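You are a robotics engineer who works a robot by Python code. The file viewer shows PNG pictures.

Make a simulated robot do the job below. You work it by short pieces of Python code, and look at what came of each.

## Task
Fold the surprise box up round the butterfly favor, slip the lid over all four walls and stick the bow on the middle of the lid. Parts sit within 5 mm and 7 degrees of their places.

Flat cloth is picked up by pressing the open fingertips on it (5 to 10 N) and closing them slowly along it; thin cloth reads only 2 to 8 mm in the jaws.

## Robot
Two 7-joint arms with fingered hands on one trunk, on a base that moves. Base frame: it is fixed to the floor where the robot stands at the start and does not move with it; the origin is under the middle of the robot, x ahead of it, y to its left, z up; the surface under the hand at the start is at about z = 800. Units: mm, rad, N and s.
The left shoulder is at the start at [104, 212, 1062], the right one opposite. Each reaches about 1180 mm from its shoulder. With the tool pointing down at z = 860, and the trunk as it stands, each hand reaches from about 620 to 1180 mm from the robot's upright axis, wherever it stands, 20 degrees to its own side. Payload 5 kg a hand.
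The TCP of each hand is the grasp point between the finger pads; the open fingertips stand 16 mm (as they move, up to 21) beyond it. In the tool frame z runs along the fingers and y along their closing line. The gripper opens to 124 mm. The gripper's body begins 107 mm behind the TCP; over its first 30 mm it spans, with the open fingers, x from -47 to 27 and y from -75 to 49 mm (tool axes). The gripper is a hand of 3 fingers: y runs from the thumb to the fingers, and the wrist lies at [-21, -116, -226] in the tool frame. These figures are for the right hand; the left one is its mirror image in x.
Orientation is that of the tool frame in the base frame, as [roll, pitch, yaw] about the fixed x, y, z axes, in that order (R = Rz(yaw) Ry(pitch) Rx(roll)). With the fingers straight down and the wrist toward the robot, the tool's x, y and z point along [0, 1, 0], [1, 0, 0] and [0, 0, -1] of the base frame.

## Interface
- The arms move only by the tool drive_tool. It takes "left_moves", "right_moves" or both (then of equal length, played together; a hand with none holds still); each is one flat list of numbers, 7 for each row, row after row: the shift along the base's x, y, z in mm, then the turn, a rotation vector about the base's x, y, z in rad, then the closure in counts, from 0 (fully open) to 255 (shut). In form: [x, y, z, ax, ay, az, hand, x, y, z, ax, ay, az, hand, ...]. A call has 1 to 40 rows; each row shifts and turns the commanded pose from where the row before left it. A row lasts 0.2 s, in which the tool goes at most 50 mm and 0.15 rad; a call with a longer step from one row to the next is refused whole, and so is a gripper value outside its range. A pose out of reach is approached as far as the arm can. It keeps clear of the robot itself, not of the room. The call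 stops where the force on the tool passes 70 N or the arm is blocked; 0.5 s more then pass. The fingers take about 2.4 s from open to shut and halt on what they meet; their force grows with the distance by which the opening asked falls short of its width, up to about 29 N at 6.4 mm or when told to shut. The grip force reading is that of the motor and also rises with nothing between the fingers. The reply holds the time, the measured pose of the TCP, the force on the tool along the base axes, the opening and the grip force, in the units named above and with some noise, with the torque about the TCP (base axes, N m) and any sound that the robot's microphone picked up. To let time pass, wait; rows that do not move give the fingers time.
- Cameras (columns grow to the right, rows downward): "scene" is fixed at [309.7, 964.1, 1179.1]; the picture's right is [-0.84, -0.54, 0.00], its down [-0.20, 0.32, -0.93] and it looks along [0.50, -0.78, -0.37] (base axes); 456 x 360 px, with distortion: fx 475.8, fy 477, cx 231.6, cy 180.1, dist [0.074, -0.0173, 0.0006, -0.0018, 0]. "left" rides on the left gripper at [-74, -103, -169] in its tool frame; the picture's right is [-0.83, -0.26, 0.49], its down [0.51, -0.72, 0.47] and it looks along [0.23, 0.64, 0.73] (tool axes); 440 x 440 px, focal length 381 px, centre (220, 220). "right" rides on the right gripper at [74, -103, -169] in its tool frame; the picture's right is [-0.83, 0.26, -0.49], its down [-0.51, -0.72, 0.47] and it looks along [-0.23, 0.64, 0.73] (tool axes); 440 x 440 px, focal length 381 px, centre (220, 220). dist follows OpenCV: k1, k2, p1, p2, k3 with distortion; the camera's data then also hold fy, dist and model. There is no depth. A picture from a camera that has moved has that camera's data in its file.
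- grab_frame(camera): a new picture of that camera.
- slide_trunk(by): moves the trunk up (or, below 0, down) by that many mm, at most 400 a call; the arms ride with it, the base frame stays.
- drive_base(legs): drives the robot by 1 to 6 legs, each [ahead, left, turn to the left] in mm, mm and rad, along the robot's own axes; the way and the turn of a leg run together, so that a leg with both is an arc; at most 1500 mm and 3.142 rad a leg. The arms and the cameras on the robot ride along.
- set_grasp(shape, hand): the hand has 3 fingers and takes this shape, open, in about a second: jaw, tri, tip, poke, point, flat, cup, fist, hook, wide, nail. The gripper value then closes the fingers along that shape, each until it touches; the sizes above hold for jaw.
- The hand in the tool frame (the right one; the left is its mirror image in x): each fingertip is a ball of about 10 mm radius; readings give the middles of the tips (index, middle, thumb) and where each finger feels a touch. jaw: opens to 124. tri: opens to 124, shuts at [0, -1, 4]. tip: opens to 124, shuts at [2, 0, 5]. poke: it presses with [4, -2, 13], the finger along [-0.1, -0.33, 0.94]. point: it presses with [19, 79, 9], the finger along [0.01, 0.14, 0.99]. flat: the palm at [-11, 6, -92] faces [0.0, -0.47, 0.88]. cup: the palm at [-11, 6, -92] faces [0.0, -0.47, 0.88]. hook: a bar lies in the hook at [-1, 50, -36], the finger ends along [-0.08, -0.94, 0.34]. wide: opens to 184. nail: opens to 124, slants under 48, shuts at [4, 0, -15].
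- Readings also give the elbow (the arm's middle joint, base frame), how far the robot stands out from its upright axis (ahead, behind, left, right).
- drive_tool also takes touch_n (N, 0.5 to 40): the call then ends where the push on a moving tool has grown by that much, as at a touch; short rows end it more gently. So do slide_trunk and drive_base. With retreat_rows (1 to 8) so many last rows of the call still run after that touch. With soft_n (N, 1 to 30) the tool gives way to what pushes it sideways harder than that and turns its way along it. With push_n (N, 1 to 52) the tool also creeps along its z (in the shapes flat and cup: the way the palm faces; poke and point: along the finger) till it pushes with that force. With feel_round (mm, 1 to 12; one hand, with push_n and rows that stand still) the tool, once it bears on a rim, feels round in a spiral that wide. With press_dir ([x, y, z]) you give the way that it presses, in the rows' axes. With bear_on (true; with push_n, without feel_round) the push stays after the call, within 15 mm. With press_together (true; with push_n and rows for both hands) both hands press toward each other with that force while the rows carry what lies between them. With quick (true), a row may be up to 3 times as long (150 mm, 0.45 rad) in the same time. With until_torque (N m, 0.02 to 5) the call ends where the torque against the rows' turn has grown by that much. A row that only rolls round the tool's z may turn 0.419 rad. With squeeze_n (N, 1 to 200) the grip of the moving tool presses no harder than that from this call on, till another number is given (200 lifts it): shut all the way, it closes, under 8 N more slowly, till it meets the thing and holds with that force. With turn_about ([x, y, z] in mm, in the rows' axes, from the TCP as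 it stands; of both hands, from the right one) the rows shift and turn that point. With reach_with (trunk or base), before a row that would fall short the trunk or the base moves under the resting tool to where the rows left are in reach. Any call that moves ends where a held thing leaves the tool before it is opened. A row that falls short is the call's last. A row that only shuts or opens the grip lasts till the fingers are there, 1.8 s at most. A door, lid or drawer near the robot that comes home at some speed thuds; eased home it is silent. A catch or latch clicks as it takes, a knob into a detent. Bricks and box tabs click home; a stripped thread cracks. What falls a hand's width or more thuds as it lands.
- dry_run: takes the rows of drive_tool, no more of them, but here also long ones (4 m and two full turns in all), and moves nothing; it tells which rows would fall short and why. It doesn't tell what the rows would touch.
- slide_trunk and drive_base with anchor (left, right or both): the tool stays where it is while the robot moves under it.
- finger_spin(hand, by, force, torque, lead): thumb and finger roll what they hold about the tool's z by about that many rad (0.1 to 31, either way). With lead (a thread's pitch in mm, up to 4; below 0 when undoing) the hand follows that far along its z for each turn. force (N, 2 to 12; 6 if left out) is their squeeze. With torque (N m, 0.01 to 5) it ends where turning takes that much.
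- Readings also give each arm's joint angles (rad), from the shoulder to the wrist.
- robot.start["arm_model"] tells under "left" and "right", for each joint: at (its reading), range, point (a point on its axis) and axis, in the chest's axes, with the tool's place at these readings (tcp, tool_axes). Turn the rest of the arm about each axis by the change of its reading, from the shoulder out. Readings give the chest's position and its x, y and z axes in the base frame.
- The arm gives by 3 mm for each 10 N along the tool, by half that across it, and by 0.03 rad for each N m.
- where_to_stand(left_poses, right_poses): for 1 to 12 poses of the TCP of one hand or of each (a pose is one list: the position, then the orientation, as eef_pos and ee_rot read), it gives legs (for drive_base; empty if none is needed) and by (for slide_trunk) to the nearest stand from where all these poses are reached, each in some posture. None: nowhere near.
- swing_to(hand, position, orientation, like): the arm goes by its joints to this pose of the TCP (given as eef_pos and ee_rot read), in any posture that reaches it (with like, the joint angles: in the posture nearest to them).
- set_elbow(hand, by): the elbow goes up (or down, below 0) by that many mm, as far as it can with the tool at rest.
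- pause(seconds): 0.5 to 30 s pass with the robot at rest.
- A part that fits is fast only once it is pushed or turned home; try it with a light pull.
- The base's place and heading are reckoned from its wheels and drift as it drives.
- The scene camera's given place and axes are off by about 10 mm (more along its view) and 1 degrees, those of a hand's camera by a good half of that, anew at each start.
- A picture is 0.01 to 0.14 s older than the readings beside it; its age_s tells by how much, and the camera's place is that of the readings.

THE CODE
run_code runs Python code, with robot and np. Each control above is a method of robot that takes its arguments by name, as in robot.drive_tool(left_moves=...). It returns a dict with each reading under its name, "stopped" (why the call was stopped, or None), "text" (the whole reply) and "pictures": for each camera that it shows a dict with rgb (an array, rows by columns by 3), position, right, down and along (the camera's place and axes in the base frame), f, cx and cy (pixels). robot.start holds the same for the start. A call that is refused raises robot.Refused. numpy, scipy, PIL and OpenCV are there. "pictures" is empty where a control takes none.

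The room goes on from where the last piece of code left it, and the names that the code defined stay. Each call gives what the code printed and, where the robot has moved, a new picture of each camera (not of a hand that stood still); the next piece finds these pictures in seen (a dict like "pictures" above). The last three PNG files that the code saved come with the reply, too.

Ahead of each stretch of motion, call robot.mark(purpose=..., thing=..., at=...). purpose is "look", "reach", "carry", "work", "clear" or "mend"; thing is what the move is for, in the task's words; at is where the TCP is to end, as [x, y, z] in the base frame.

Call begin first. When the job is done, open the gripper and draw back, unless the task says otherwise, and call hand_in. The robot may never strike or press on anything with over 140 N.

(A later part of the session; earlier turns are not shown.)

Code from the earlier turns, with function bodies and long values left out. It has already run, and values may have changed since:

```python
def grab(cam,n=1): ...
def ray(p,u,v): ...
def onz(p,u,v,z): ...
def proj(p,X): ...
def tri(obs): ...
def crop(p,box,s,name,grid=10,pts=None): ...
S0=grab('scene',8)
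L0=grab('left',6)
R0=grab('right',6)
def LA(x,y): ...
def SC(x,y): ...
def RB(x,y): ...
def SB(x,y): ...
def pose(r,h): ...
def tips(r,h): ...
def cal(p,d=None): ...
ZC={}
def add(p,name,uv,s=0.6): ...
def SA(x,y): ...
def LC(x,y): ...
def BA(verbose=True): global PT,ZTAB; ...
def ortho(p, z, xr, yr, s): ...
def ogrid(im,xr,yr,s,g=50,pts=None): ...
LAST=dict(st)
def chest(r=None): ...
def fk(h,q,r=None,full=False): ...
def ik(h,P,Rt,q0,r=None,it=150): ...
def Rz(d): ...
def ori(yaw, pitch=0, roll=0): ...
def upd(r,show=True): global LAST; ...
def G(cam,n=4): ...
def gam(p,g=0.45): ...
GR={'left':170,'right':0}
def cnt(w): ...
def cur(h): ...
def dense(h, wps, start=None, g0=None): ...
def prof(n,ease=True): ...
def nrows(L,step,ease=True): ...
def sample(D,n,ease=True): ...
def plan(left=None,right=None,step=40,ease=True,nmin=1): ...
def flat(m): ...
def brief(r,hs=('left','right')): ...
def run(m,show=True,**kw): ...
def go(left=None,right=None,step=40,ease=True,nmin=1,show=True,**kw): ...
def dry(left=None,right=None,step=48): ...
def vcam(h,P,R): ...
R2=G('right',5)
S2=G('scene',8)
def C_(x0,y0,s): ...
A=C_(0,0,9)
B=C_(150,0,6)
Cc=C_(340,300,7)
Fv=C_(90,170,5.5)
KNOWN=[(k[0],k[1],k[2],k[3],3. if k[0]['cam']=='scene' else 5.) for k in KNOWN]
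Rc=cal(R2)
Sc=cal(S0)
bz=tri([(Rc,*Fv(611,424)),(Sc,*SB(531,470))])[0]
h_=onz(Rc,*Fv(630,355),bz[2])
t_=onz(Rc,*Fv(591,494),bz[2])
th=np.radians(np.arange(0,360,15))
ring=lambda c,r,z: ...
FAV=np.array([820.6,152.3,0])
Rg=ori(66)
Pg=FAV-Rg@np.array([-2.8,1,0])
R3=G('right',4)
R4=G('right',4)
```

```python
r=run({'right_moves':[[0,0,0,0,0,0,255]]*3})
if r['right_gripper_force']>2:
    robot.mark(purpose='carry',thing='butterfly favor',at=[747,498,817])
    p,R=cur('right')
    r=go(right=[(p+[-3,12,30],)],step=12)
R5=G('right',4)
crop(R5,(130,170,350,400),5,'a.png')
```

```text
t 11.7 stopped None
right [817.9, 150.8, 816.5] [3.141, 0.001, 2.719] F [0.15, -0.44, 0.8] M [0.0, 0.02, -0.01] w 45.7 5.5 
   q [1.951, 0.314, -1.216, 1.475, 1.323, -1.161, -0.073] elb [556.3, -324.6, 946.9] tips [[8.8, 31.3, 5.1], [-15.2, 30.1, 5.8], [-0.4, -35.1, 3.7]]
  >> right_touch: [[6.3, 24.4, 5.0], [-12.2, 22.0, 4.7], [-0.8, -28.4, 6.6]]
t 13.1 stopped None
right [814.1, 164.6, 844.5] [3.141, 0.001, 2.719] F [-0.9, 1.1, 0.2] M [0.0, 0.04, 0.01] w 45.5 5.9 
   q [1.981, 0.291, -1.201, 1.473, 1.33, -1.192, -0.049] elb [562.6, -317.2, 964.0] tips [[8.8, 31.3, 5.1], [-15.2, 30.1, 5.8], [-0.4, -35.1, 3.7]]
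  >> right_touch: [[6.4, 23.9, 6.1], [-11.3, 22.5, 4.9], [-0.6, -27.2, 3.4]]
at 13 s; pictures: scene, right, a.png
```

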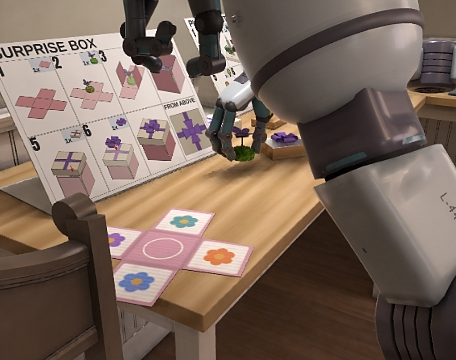

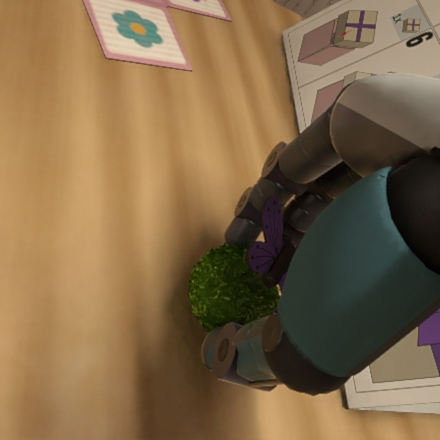

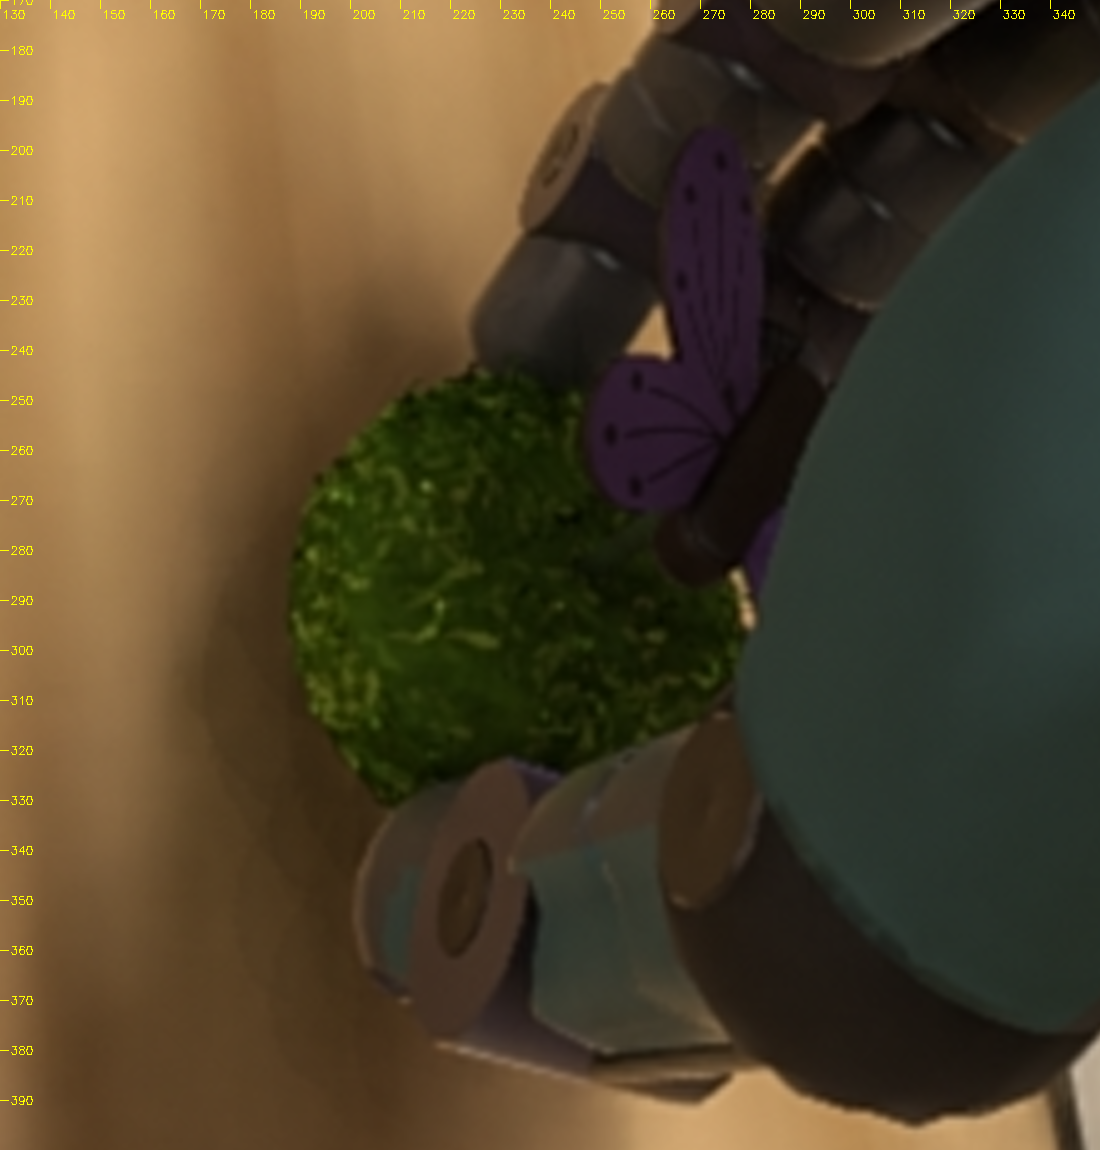

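```python
for P in ([760,440,855],[755,455,845]):
    print(proj(vcam('right',P,ori(36)),[PT['ring'],PT['blue'],PT['purple'],PT['orange']]).ravel())
W=dict(right=[([790,300,865],ori(52)),([760,435,855],ori(36))],left=[([630,600,1060],ori(0,3)),([575,618,1040],ori(2,10))])
dry(**W)
```

```text
[136.97 245.14  40.16 147.86 209.93 181.64  19.8  347.42]
[160.67 255.94  61.22 155.92 230.57 188.82  46.87 365.71]
every row is in reach
left fingertips at the last pose, as now bent (base frame): [[602.0, 616.0, 1059.0], [560.0, 630.0, 1095.0], [541.0, 614.0, 1050.0]]
right fingertips at the last pose, as now bent (base frame): [[780.0, 460.0, 851.0], [794.0, 440.0, 851.0], [732.0, 414.0, 852.0]]
at 13 s; pictures: scene
```

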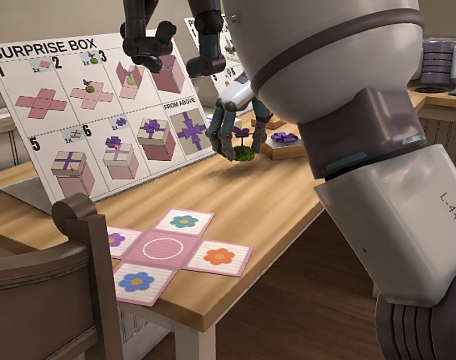

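```python
r=go(**W,step=38)
R6=G('right',5);S6=G('scene',8);L6=G('left',5)
names=['ring','teal','blue','purple','orange','in_teal_orange','in_blue_orange','in_blue_purple','blue_near']
crop(R6,(0,90,290,410),4.2,'a.png',20,pts=proj(cal(R6),[PT[n] for n in names]))
crop(L6,(200,60,440,400),4,'b.png',20,pts=proj(cal(L6),[PT[n] for n in PT]))
```

```text
t 15.6 stopped None
left [574.8, 617.5, 1040.0] [2.966, -0.001, 1.606] F [0.6, -0.6, -0.5] M [-0.05, 0.0, 0.02] w 40.5 0.0 
   q [0.845, 1.11, 0.703, 2.0, 1.215, -1.744, 0.134] elb [168.7, 652.2, 878.8] tips [[-2.8, 30.6, -13.8], [13.3, -4.3, -56.8], [-2.9, -30.9, -16.1]]
right [760.9, 434.8, 857.2] [3.138, 0.0, 2.201] F [0.3, 0.3, -0.4] M [-0.02, -0.02, 0.03] w 45.5 6.1 
   q [2.217, -0.206, -1.511, 1.185, 1.073, -1.166, 0.846] elb [567.9, -77.2, 1060.2] tips [[8.5, 32.1, 4.9], [-15.2, 30.1, 5.8], [1.6, -35.2, 4.0]]
  >> right_touch: [[7.3, 23.4, 4.7], [-10.9, 22.4, 5.3], [-0.2, -26.8, 3.6]]
at 16 s; pictures: scene, right, left, a.png, b.png
```

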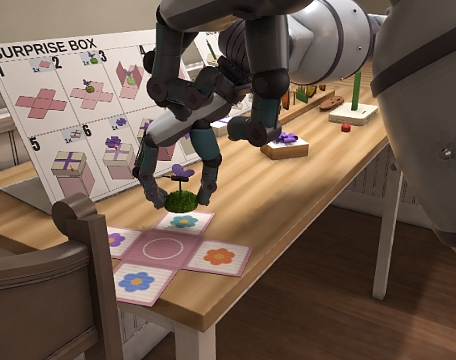

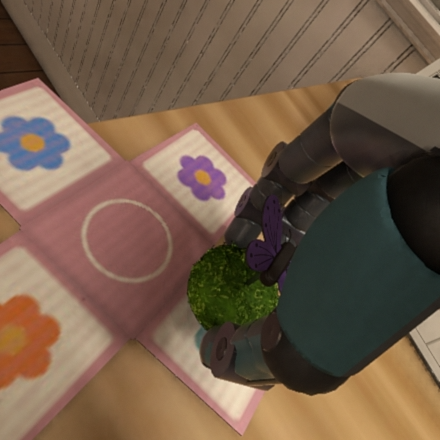

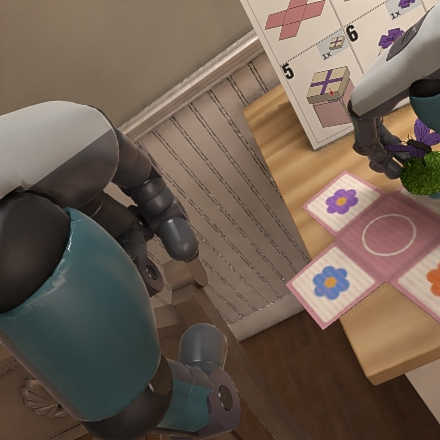

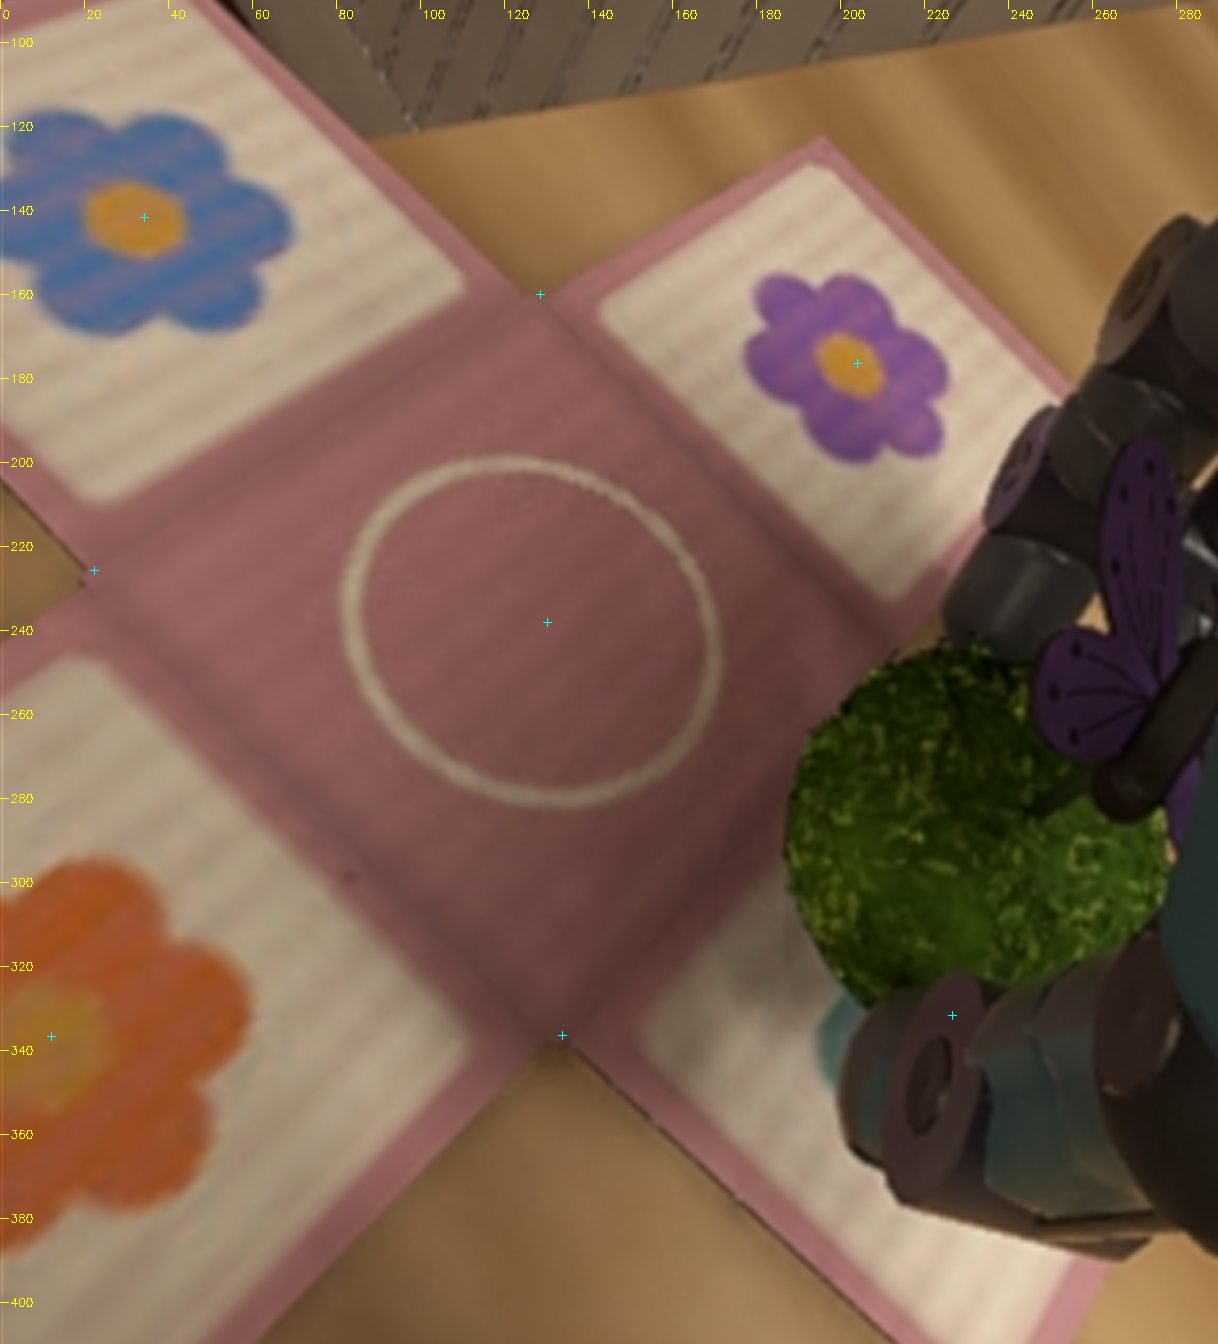

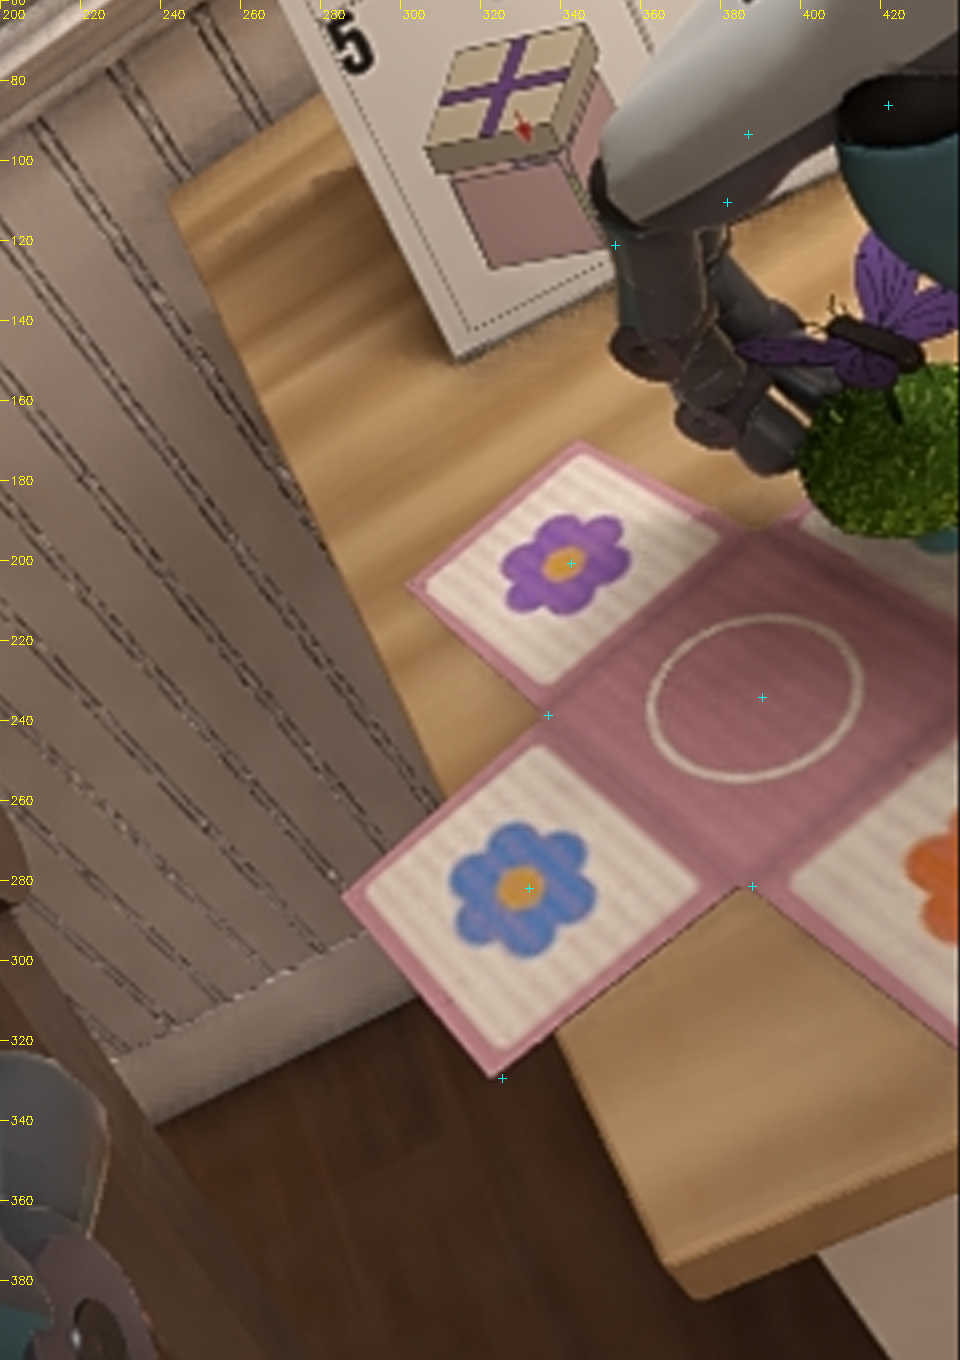

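```python
A=C_(0,90,4.2);B=C_(200,60,4)
add(R6,'blue',A(135,220),.5);add(R6,'purple',A(850,366),.5);add(R6,'orange',A(38,1042),1.);add(R6,'in_blue_purple',A(530,298),1.5);add(R6,'in_blue_orange',A(86,577),1.5)
add(R6,'purple2',A(824,135),.7);add(L6,'purple2',B(404,585),.7);add(L0,'purple2',LA(147,358),.7);ZC['purple2']=1.5
add(L6,'purple1',B(579,439),.7);add(L0,'purple1',LA(408,111),.7);ZC['purple1']=1.5
add(L6,'blue1',B(341,896),.7);add(L0,'blue1',LA(58,956),.7);ZC['blue1']=1.5
add(L6,'blue',B(520,888),.4);add(L6,'purple',B(565,564),.4);add(L6,'blue_near',B(492,1079),.7);add(L6,'in_blue_orange',B(743,886),1.);add(L6,'in_blue_purple',B(541,714),1.)
add(L6,'tcorner',B(668,1268),.7);add(S0,'tcorner',SC(795,840),1.);ZC['tcorner']=0
add(L6,'tfar',B(168,200),.8);add(L0,'tfar',LC(222,598),.8);ZC['tfar']=0
add(L6,'sheetL',B(458,359),.7);add(L0,'sheetL',LC(568,908),.7)
add(L6,'sh_p5l',B(491,269),.7);add(L0,'sh_p5l',LC(603,808),.7)
add(R6,'spot',A(349,877),.6);add(L0,'spot',LA(909,831),.6);add(L6,'spot',B(910,766),.8);ZC['spot']=1.5
add(R6,'ring',A(537,623),1.5);add(L6,'ring',B(755,696),.7)
ZT=[799.8,.5]
BA()
def circ(P):
    P=np.array(P)[:,:2];A_=np.c_[2*P,np.ones(len(P))];s=np.linalg.lstsq(A_,(P**2).sum(1),rcond=None)[0]
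    return s[:2],np.sqrt(s[2]+s[0]**2+s[1]**2)
Rc=cal(R6)
print('ring by right cam',circ([onz(Rc,*A(*q),801.3) for q in[(349,605),(510,462),(712,655),(555,799),(410,730),(650,520),(380,515),(680,745)]]))
print('tips circle',circ(LAST['right_fingertips']))
p,R=cur('right')
Rr=cal(R5)
bb=tri([(cal(R6),277,265),(cal(S6),*(181,177)),(cal(L6),*B(876,341))]);print('body',bb,R.T@(bb[0]-p))
crop(S6,(140,140,230,230),10,'a.png',pts=proj(cal(S6),[bb[0],p]))
crop(gam(L6,.6),(0,200,300,440),4,'b.png',20)
crop(gam(S6,.6),(0,180,150,360),6,'c.png',10)
```

```text
scene [-8.67  0.28 13.72] [-1.17 -0.65 -0.02]
left [ 4.65 -1.58  3.31] [-0.08 -0.62 -0.41]
right [-6.91  5.23  4.32] [-0.45 -0.07  0.48]
table 799.9 0.5 rms 0.3166201683682915
blk_far [844.67  40.08 827.  ] [2.14 1.56 1.8 ]
blk_left [789.16  81.34 827.91] [1.8  1.3  1.72]
blk_left_b [788.86  81.18 800.06] [1.55 1.36 0.82]
blue [720.74 582.7  801.57] [1.36 1.36 0.66]
blue1 [746.86 635.12 801.47] [1.64 1.62 0.84]
blue_near [669.05 610.78 801.56] [1.51 1.47 0.78]
bow [789.54  25.64 841.38] [2.   1.47 1.85]
in_blue_orange [691.06 528.42 801.46] [1.42 1.38 0.78]
in_blue_purple [775.91 554.67 801.5 ] [1.56 1.46 0.79]
in_teal_orange [717.09 443.27 801.38] [1.53 1.5  0.81]
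lid_c [1025.35  -43.38  824.96] [3.06 1.94 1.91]
lid_farleft [1079.96   -0.48  824.16] [6.09 1.95 3.98]
lid_farright [1069.62  -96.8   823.81] [3.54 2.38 2.25]
lid_nearleft [983.84  10.19 823.79] [2.73 1.87 1.91]
lid_nearleft_b [984.64  10.11 799.91] [2.39 1.9  0.82]
lid_nearright [975.   -86.95 823.2 ] [3.1  2.13 2.21]
lid_nearright_b [973.46 -86.17 799.9 ] [2.56 2.07 0.83]
orange [663.15 473.16 801.51] [1.34 1.27 0.73]
purple [830.24 525.01 801.5 ] [1.48 1.36 0.72]
purple1 [882.52 498.72 801.41] [1.89 1.57 0.84]
purple2 [859.07 576.26 801.47] [1.78 1.56 0.82]
ring [746.12 498.96 801.21] [1.38 1.31 0.71]
sh_a1 [968.77 109.53 897.84] [2.45 1.71 1.64]
sh_a2 [924.82 114.75 819.44] [2.36 1.72 1.84]
sh_a3 [932.71 203.88 821.1 ] [2.14 1.71 1.6 ]
sh_b1 [948.08 411.36 811.43] [1.67 1.56 1.13]
sh_b2 [938.19 310.72 811.28] [1.65 1.54 1.11]
sh_c1 [1051.75  496.54  974.18] [2.57 1.71 1.64]
sh_c2 [1036.13  407.39  964.6 ] [2.63 1.74 1.67]
sh_p5 [954.56 451.99 815.64] [1.9  1.69 1.43]
sh_p5l [967.75 492.53 825.31] [4.6  1.7  3.98]
sh_p6 [944.54 351.56 815.22] [1.65 1.55 1.11]
sh_p6l [956.26 394.75 827.43] [1.67 1.56 1.12]
sh_p7 [952.67 301.49 837.26] [1.65 1.54 1.1 ]
sh_x1 [1012.76  403.66  925.2 ] [2.45 1.7  1.67]
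sh_x2 [1003.19  303.96  924.84] [1.72 1.57 1.15]
sheetL [958.46 519.9  802.79] [4.53 1.79 4.18]
sheetR [916.49 103.01 800.24] [1.86 1.51 0.82]
spot [703.33 475.75 801.3 ] [1.35 1.26 0.83]
tcorner [606.93 588.08 799.94] [1.51 1.48 0.81]
teal [773.11 415.56 801.31] [1.33 1.34 0.68]
teal2 [747.03 362.91 801.38] [1.43 1.6  0.75]
teal_far [824.66 387.69 801.16] [1.49 1.51 0.76]
tfar [1219.04  604.38  799.91] [5.06 2.77 0.85]
ring by right cam (array([746.61, 499.32]), np.float64(28.45563890095147))
tips circle (array([-0.64, -0.97]), np.float64(34.30724885661904))
body (array([758.94, 435.07, 890.18]), [1.3, 0.6, 1.9]) [  1.37  -1.3  -32.98]
at 16 s; pictures: a.png, b.png, c.png
```

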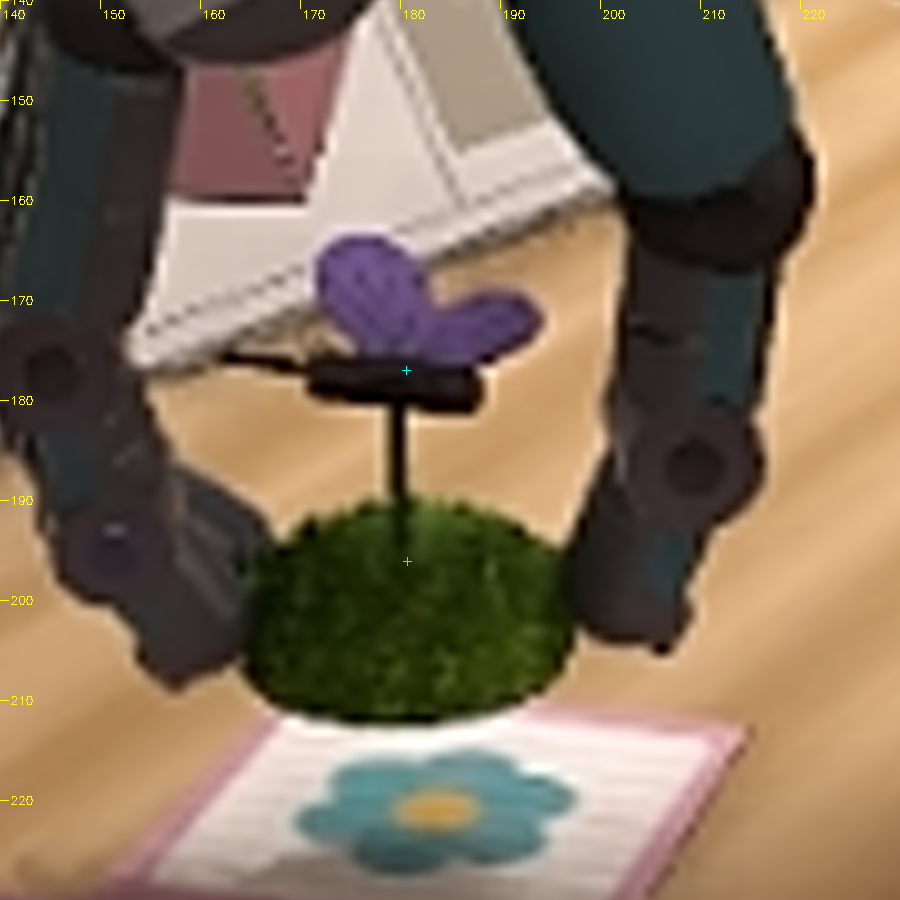

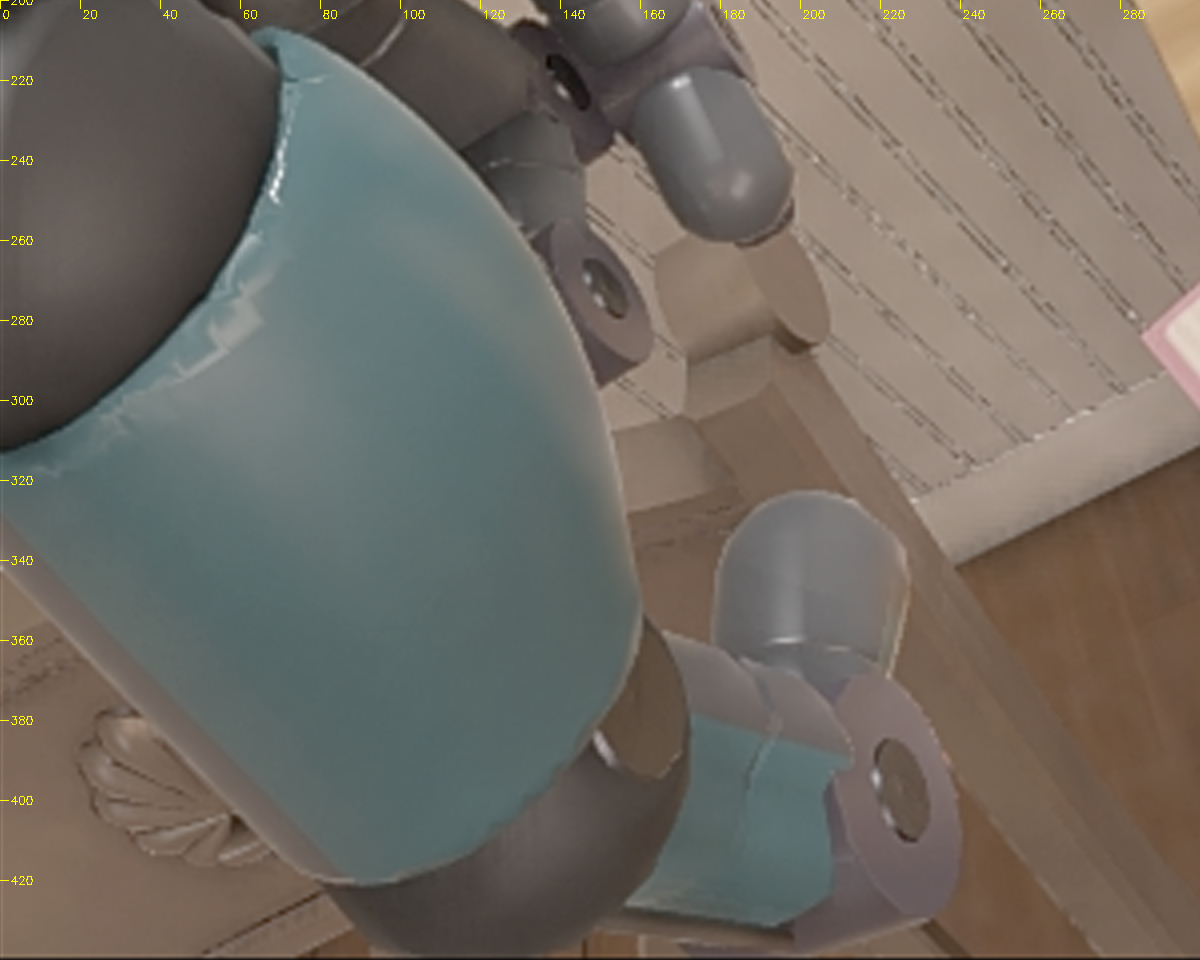

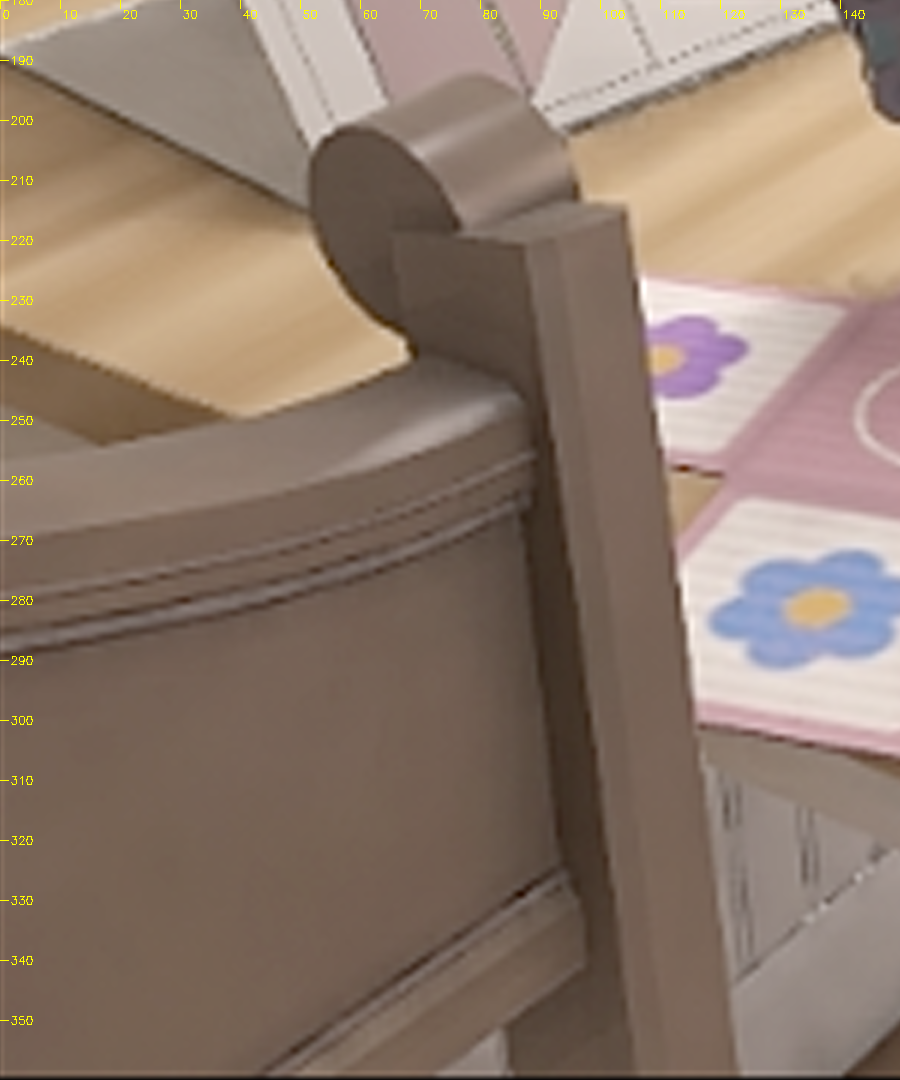

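```python
BC=np.array([746.3,499.1,0]);BY=17.3
Rp=ori(34.1);Pp=BC-Rp@np.array([-.5,-1.,0])
r=go(right=[([Pp[0]+1.5,Pp[1]-6,838],Rp),([Pp[0],Pp[1],824],Rp)],step=22)
r=go(right=[([Pp[0],Pp[1],812],Rp)],step=2,ease=False,touch_n=2)
print(Pp)
R7=G('right',5);S7=G('scene',8);L7=G('left',5)
crop(R7,(120,180,340,400),5,'a.png',20)
crop(L7,(320,170,440,300),8,'b.png',20)
crop(S7,(110,195,220,285),9,'c.png',20)
```

```text
t 17.3 stopped None
right [746.6, 502.9, 820.2] [-3.137, -0.003, 2.17] F [0.0, 0.0, -0.6] M [-0.03, -0.03, 0.02] w 45.9 6.0 
   q [2.168, -0.372, -1.539, 0.988, 1.033, -1.134, 0.864] elb [536.8, -5.0, 1043.0] tips [[8.5, 32.1, 4.9], [-16.1, 28.9, 4.0], [1.3, -35.0, 3.8]]
  >> right_touch: [[6.7, 23.7, 4.2], [-11.8, 21.6, 3.8], [1.3, -27.2, 4.2]]
t 18.7 stopped stopped in row 4 (right hand): the force on the tool changed by as much as was asked; the commanded pose now lies on the row's line, as far along as the tool got
right [747.2, 499.0, 817.8] [-3.138, -0.004, 2.17] F [-0.3, 0.7, -0.3] M [0.03, -0.04, 0.0] w 45.2 6.1 
   q [2.162, -0.361, -1.541, 1.002, 1.025, -1.133, 0.869] elb [536.3, -10.3, 1038.9] tips [[8.5, 32.1, 4.9], [-15.4, 30.2, 3.8], [1.3, -35.0, 3.8]]
  >> right_touch: [[8.0, 25.1, 6.6], [-11.5, 22.3, 4.5], [-0.3, -26.4, 3.9]]
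  >> stopped in row 4 (right hand): the force on the tool changed by as much as was asked; the commanded pose now lies on the row's line, as far along as the tool got
[746.85 500.07   0.  ]
at 19 s; pictures: scene, right, a.png, b.png, c.png
```

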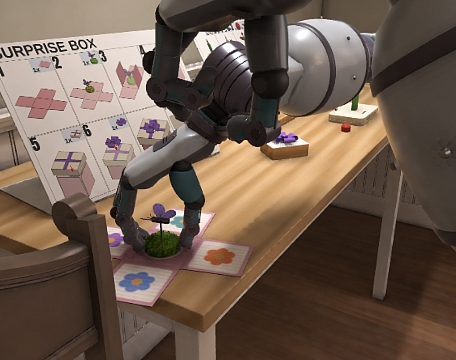

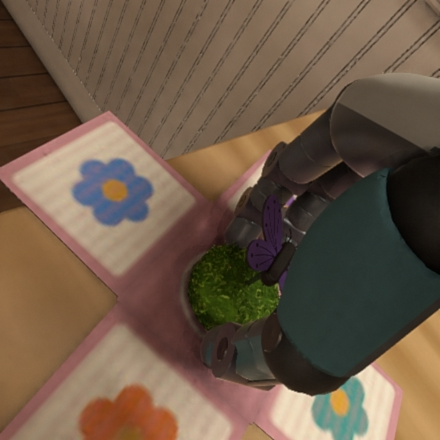

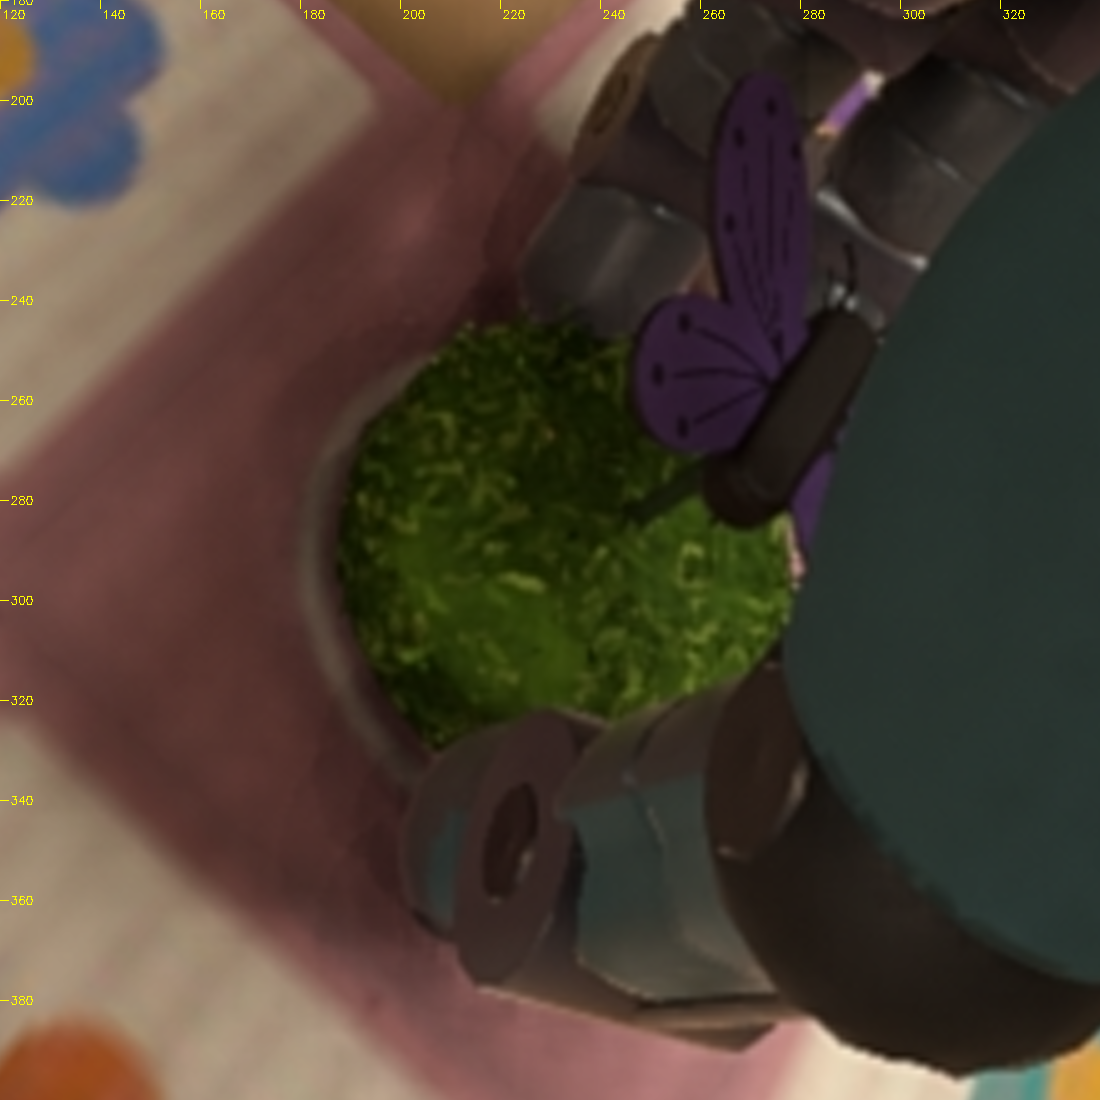

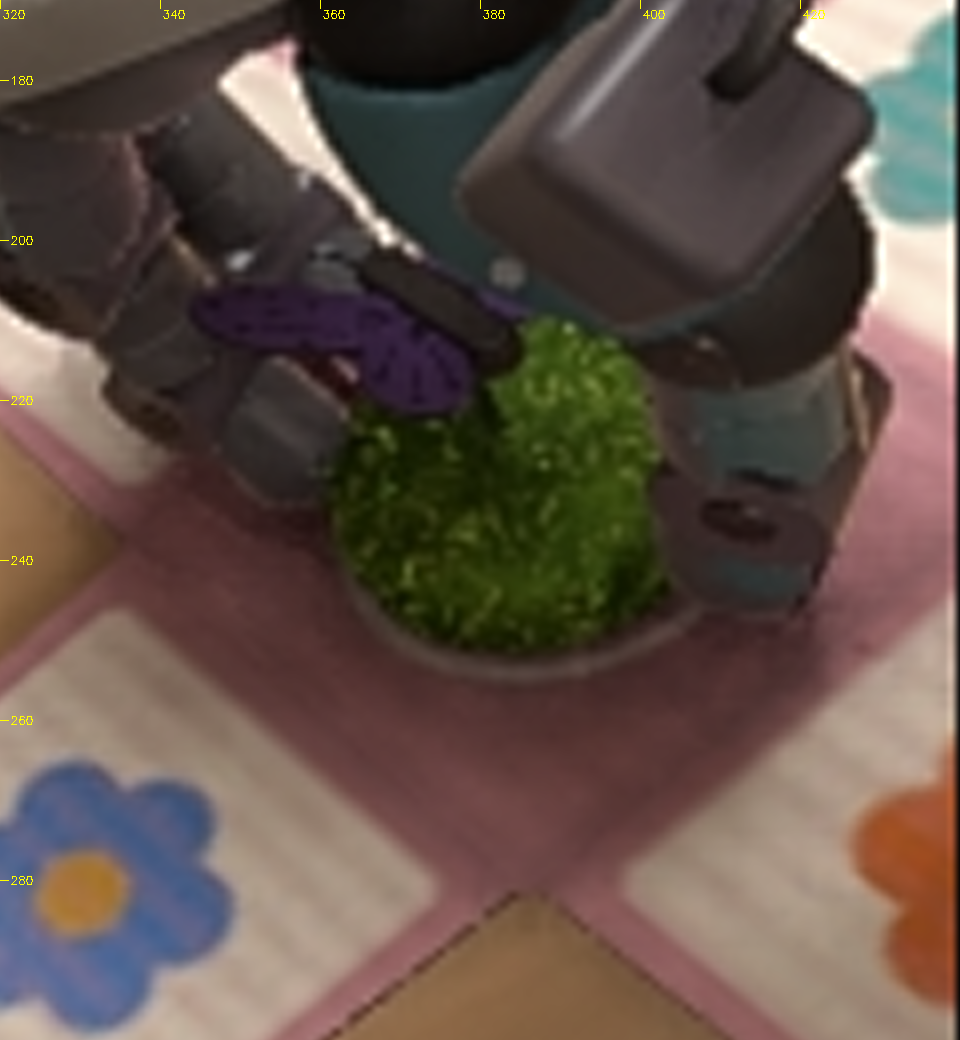

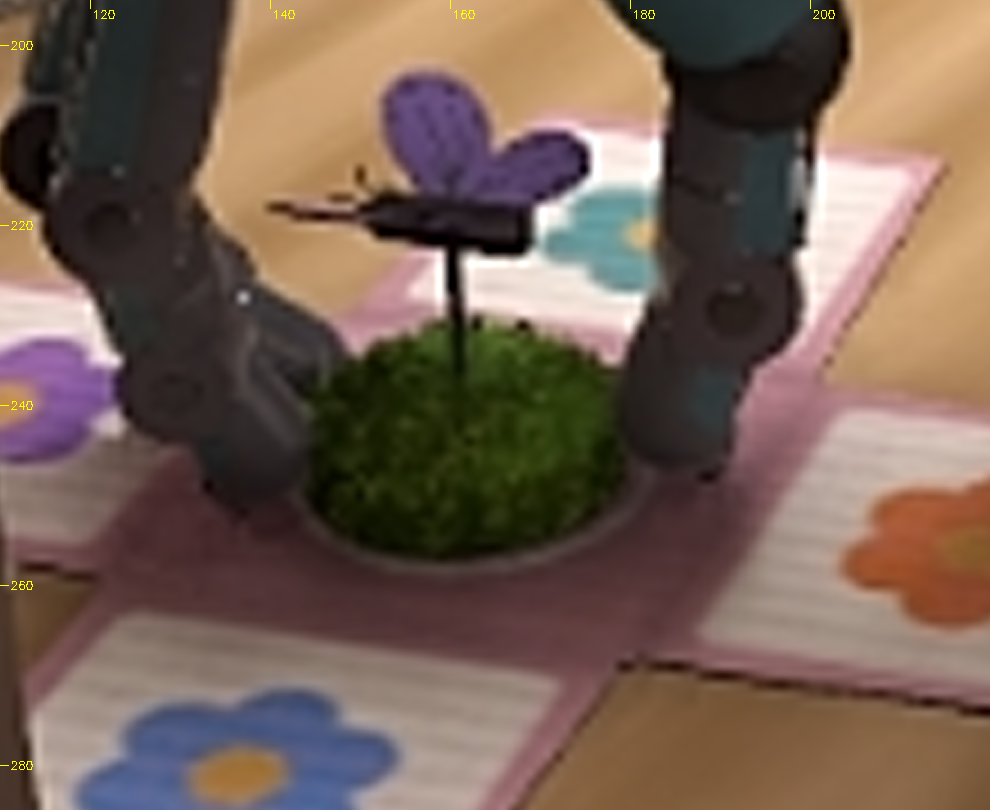

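```python
A=C_(0,200,4);B=C_(0,180,6);Lc=cal(L6);Sc=cal(S6)
print(tri([(Lc,*A(770,385)),(Sc,*B(625,205))]),tri([(Lc,*A(688,418)),(Sc,*B(525,240))]))
def line_pt(p1,uv1,p2,a,b):
    o,d=ray(p1,*uv1);o2,da=ray(p2,*a);_,db=ray(p2,*b);n=np.cross(da,db);return o+d*((o2-o)@n)/(d@n)
for uv in (B(660,470),B(700,760),B(737,1075)): print(line_pt(Sc,uv,Lc,A(770,385),A(1100,955)))
def bx(u,v,z,c=None,y=None):
    c=BC if c is None else c;y=BY if y is None else y
    return np.r_[c[:2],0]+Rz(y)@np.array([u,v,0])+[0,0,z]
TH=np.array([-2.9,-30.4,-15.8])
Rh=ori(-7,45)
def thumb(P,R=Rh): return (np.array(P,float)-R@TH,R)
W=dict(left=[thumb([575,614,900],ori(-4,33)),thumb([618,612,805]),thumb([642,610,786])])
dry(left=W['left']+[thumb([692,605.5,784]),thumb(bx(-20,98,850))])
q=LAST['left_joint angles']
for w in W['left']+[thumb([692,605.5,784])]:
    q,e1,e2=ik('left',w[0],w[1],q);print(w[0],q,fk('left',q,full=True)[2][[3,5]].round().ravel())
```

```text
(array([656.63, 676.39, 959.43]), [0.0, 0.0]) (array([656.81, 696.49, 961.97]), [0.1, 0.1])
[646.05 684.59 917.18]
[633.8  693.51 870.24]
[621.15 703.68 818.41]
every row is in reach
left fingertips at the last pose, as now bent (base frame): [[742.0, 583.0, 891.0], [690.0, 605.0, 897.0], [698.0, 588.0, 849.0]]
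[609.22 614.51 903.31] [ 0.69  0.61  0.86  2.09  1.11 -1.37 -0.3 ] [ 145.  509.  690.  391.  651. 1029.]
[650.78 610.9  815.32] [ 0.68  0.4   0.84  1.97  1.23 -1.12 -0.66] [141. 426. 636. 414. 661. 893.]
[674.78 608.9  796.32] [ 0.7   0.39  0.8   1.92  1.22 -1.08 -0.7 ] [153. 420. 634. 438. 659. 874.]
[724.78 604.4  794.32] [ 0.78  0.41  0.72  1.84  1.16 -1.04 -0.7 ] [188. 423. 642. 488. 655. 872.]
at 19 s; pictures: scene
```

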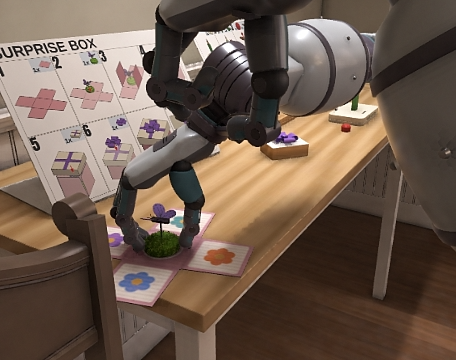

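```python
robot.mark(purpose='reach',thing='surprise box wall',at=[724.8,604.4,794.3])
r=go(left=[thumb([578,616,900],ori(-4,33)),thumb([614,614,812]),thumb([634,612,790])],step=32)
print(tips(LAST,'left'))
S8=G('scene',8);L8=G('left',5);R8=G('right',4)
crop(L8,(140,180,440,440),4,'a.png',20,pts=proj(cal(L8),[PT['blue_near'],PT['blue1'],PT['tcorner'],tips(LAST,'left')[2]]))
```

```text
t 21.3 stopped None
left [667.1, 611.1, 797.4] [2.358, 0.001, 1.447] F [-0.1, 0.3, -0.2] M [-0.04, -0.03, 0.01] w 40.5 0.1 
   q [0.691, 0.398, 0.813, 1.922, 1.227, -1.087, -0.693] elb [146.1, 420.3, 634.0] tips [[-2.8, 30.6, -13.8], [13.3, -4.3, -56.8], [-2.9, -30.9, -16.1]]
  >> right_touch: [[7.3, 23.7, 5.1], [-11.7, 21.7, 4.8], [-0.8, -27.3, 3.9]]
[[678.6  606.88 828.78]
 [625.94 629.66 834.59]
 [633.74 612.32 787.  ]]
at 21 s; pictures: scene, left, a.png
```

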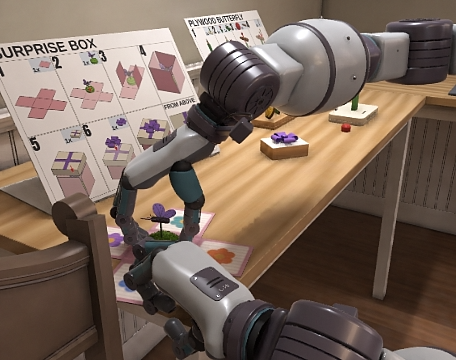

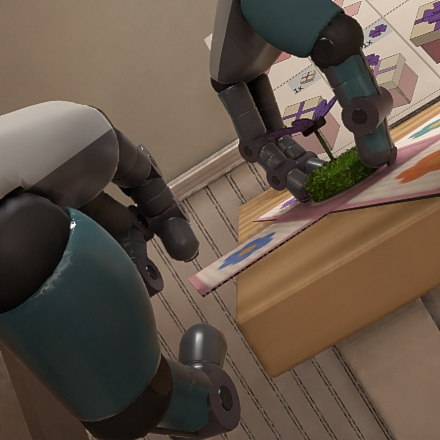

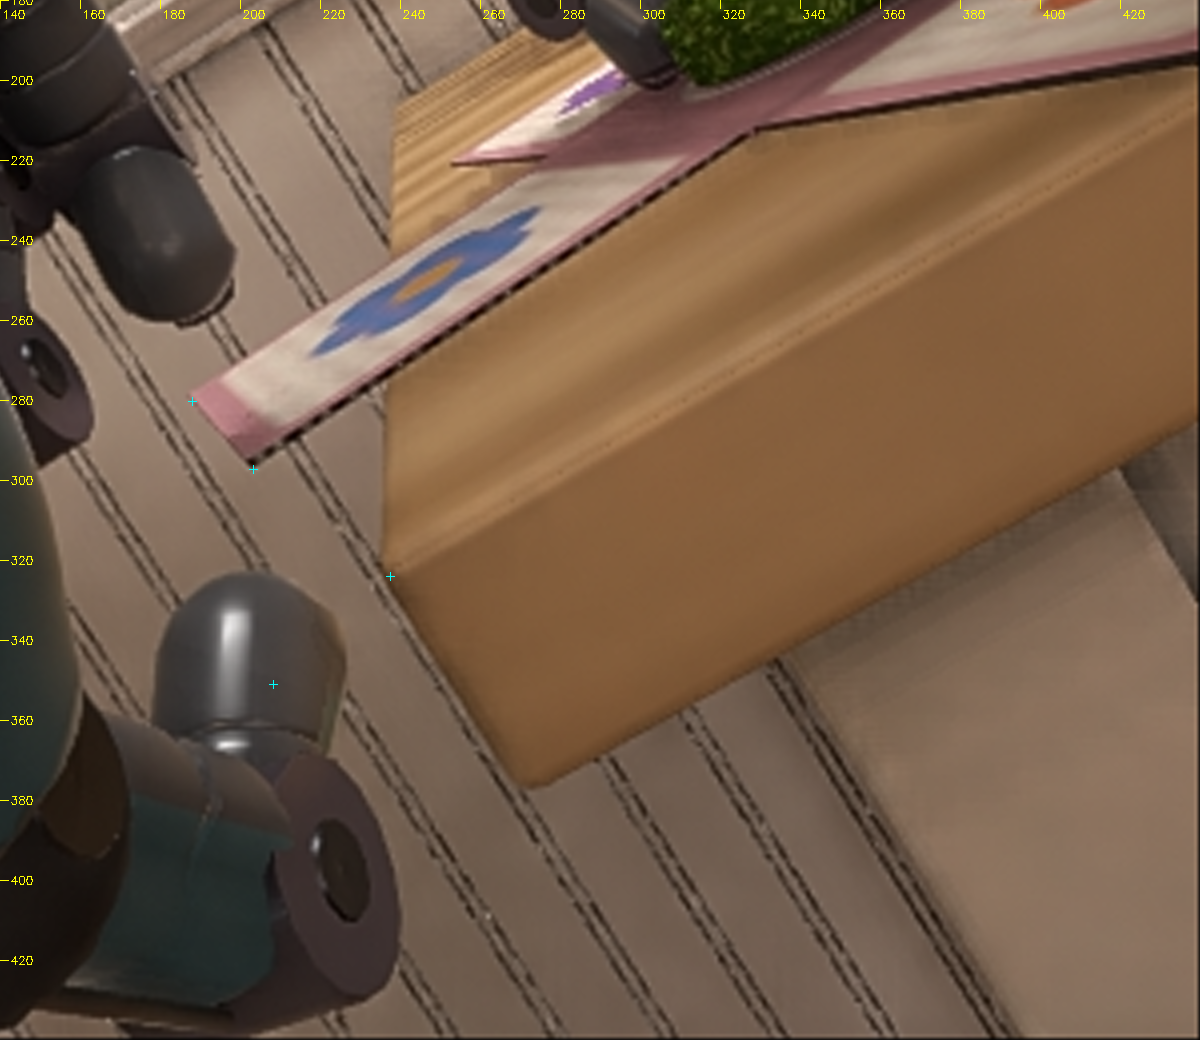

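```python
r=go(left=[thumb([654,609,781.5]),thumb([692,605.5,781.5])],step=5,ease=False,touch_n=4)
if not r['stopped']:
    def arcb(a,r_=73.4,u=-20.2): 
        a=np.radians(a);return bx(u,44.3+r_*np.cos(a)+12.2*np.sin(a),800.7+r_*np.sin(a)-12.2*np.cos(a)-3)
    robot.mark(purpose='work',thing='surprise box wall',at=list(thumb(arcb(50))[0]))
    m=plan(left=[thumb(arcb(a)) for a in (0,10,20,30,40,50)],step=8)
    m['left_moves']=np.r_[m['left_moves'],[[0,0,0,0,0,0,GR['left']]]*4]
    r=run(m)
print(tips(LAST,'left'))
S9=G('scene',8);L9=G('left',5);R9=G('right',4)
crop(L9,(140,100,440,440),3.6,'a.png',20)
crop(R9,(0,40,300,440),3,'b.png',20)
```

```text
t 24.1 stopped None
left [724.2, 605.3, 794.2] [2.358, 0.001, 1.447] F [0.1, 0.0, -0.8] M [0.0, 0.0, -0.02] w 40.5 0.0 
   q [0.782, 0.412, 0.719, 1.829, 1.166, -1.04, -0.7] elb [188.9, 427.2, 643.7] tips [[-2.8, 30.6, -13.8], [13.3, -4.3, -56.8], [-2.9, -30.9, -16.1]]
  >> right_touch: [[8.6, 23.7, 5.0], [-11.7, 21.7, 5.3], [0.1, -26.8, 3.5]]
t 27.3 stopped None
left [729.2, 589.1, 856.1] [2.358, 0.001, 1.447] F [-0.08, 0.26, -0.28] M [-0.01, 0.02, 0.01] w 40.5 0.0 
   q [0.833, 0.456, 0.689, 1.904, 1.098, -1.091, -0.553] elb [205.7, 441.3, 659.4] tips [[-2.8, 30.6, -13.8], [13.3, -4.3, -56.8], [-2.9, -30.9, -16.1]]
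  >> left_touch: [-, -, [-10.3, -23.7, -19.3]]
  >> right_touch: [[8.0, 25.3, 5.8], [-12.4, 22.2, 5.7], [0.1, -26.5, 4.2]]
[[740.7  584.88 887.48]
 [688.04 607.66 893.29]
 [695.84 590.32 845.7 ]]
at 27 s; pictures: scene, left, a.png, b.png
```

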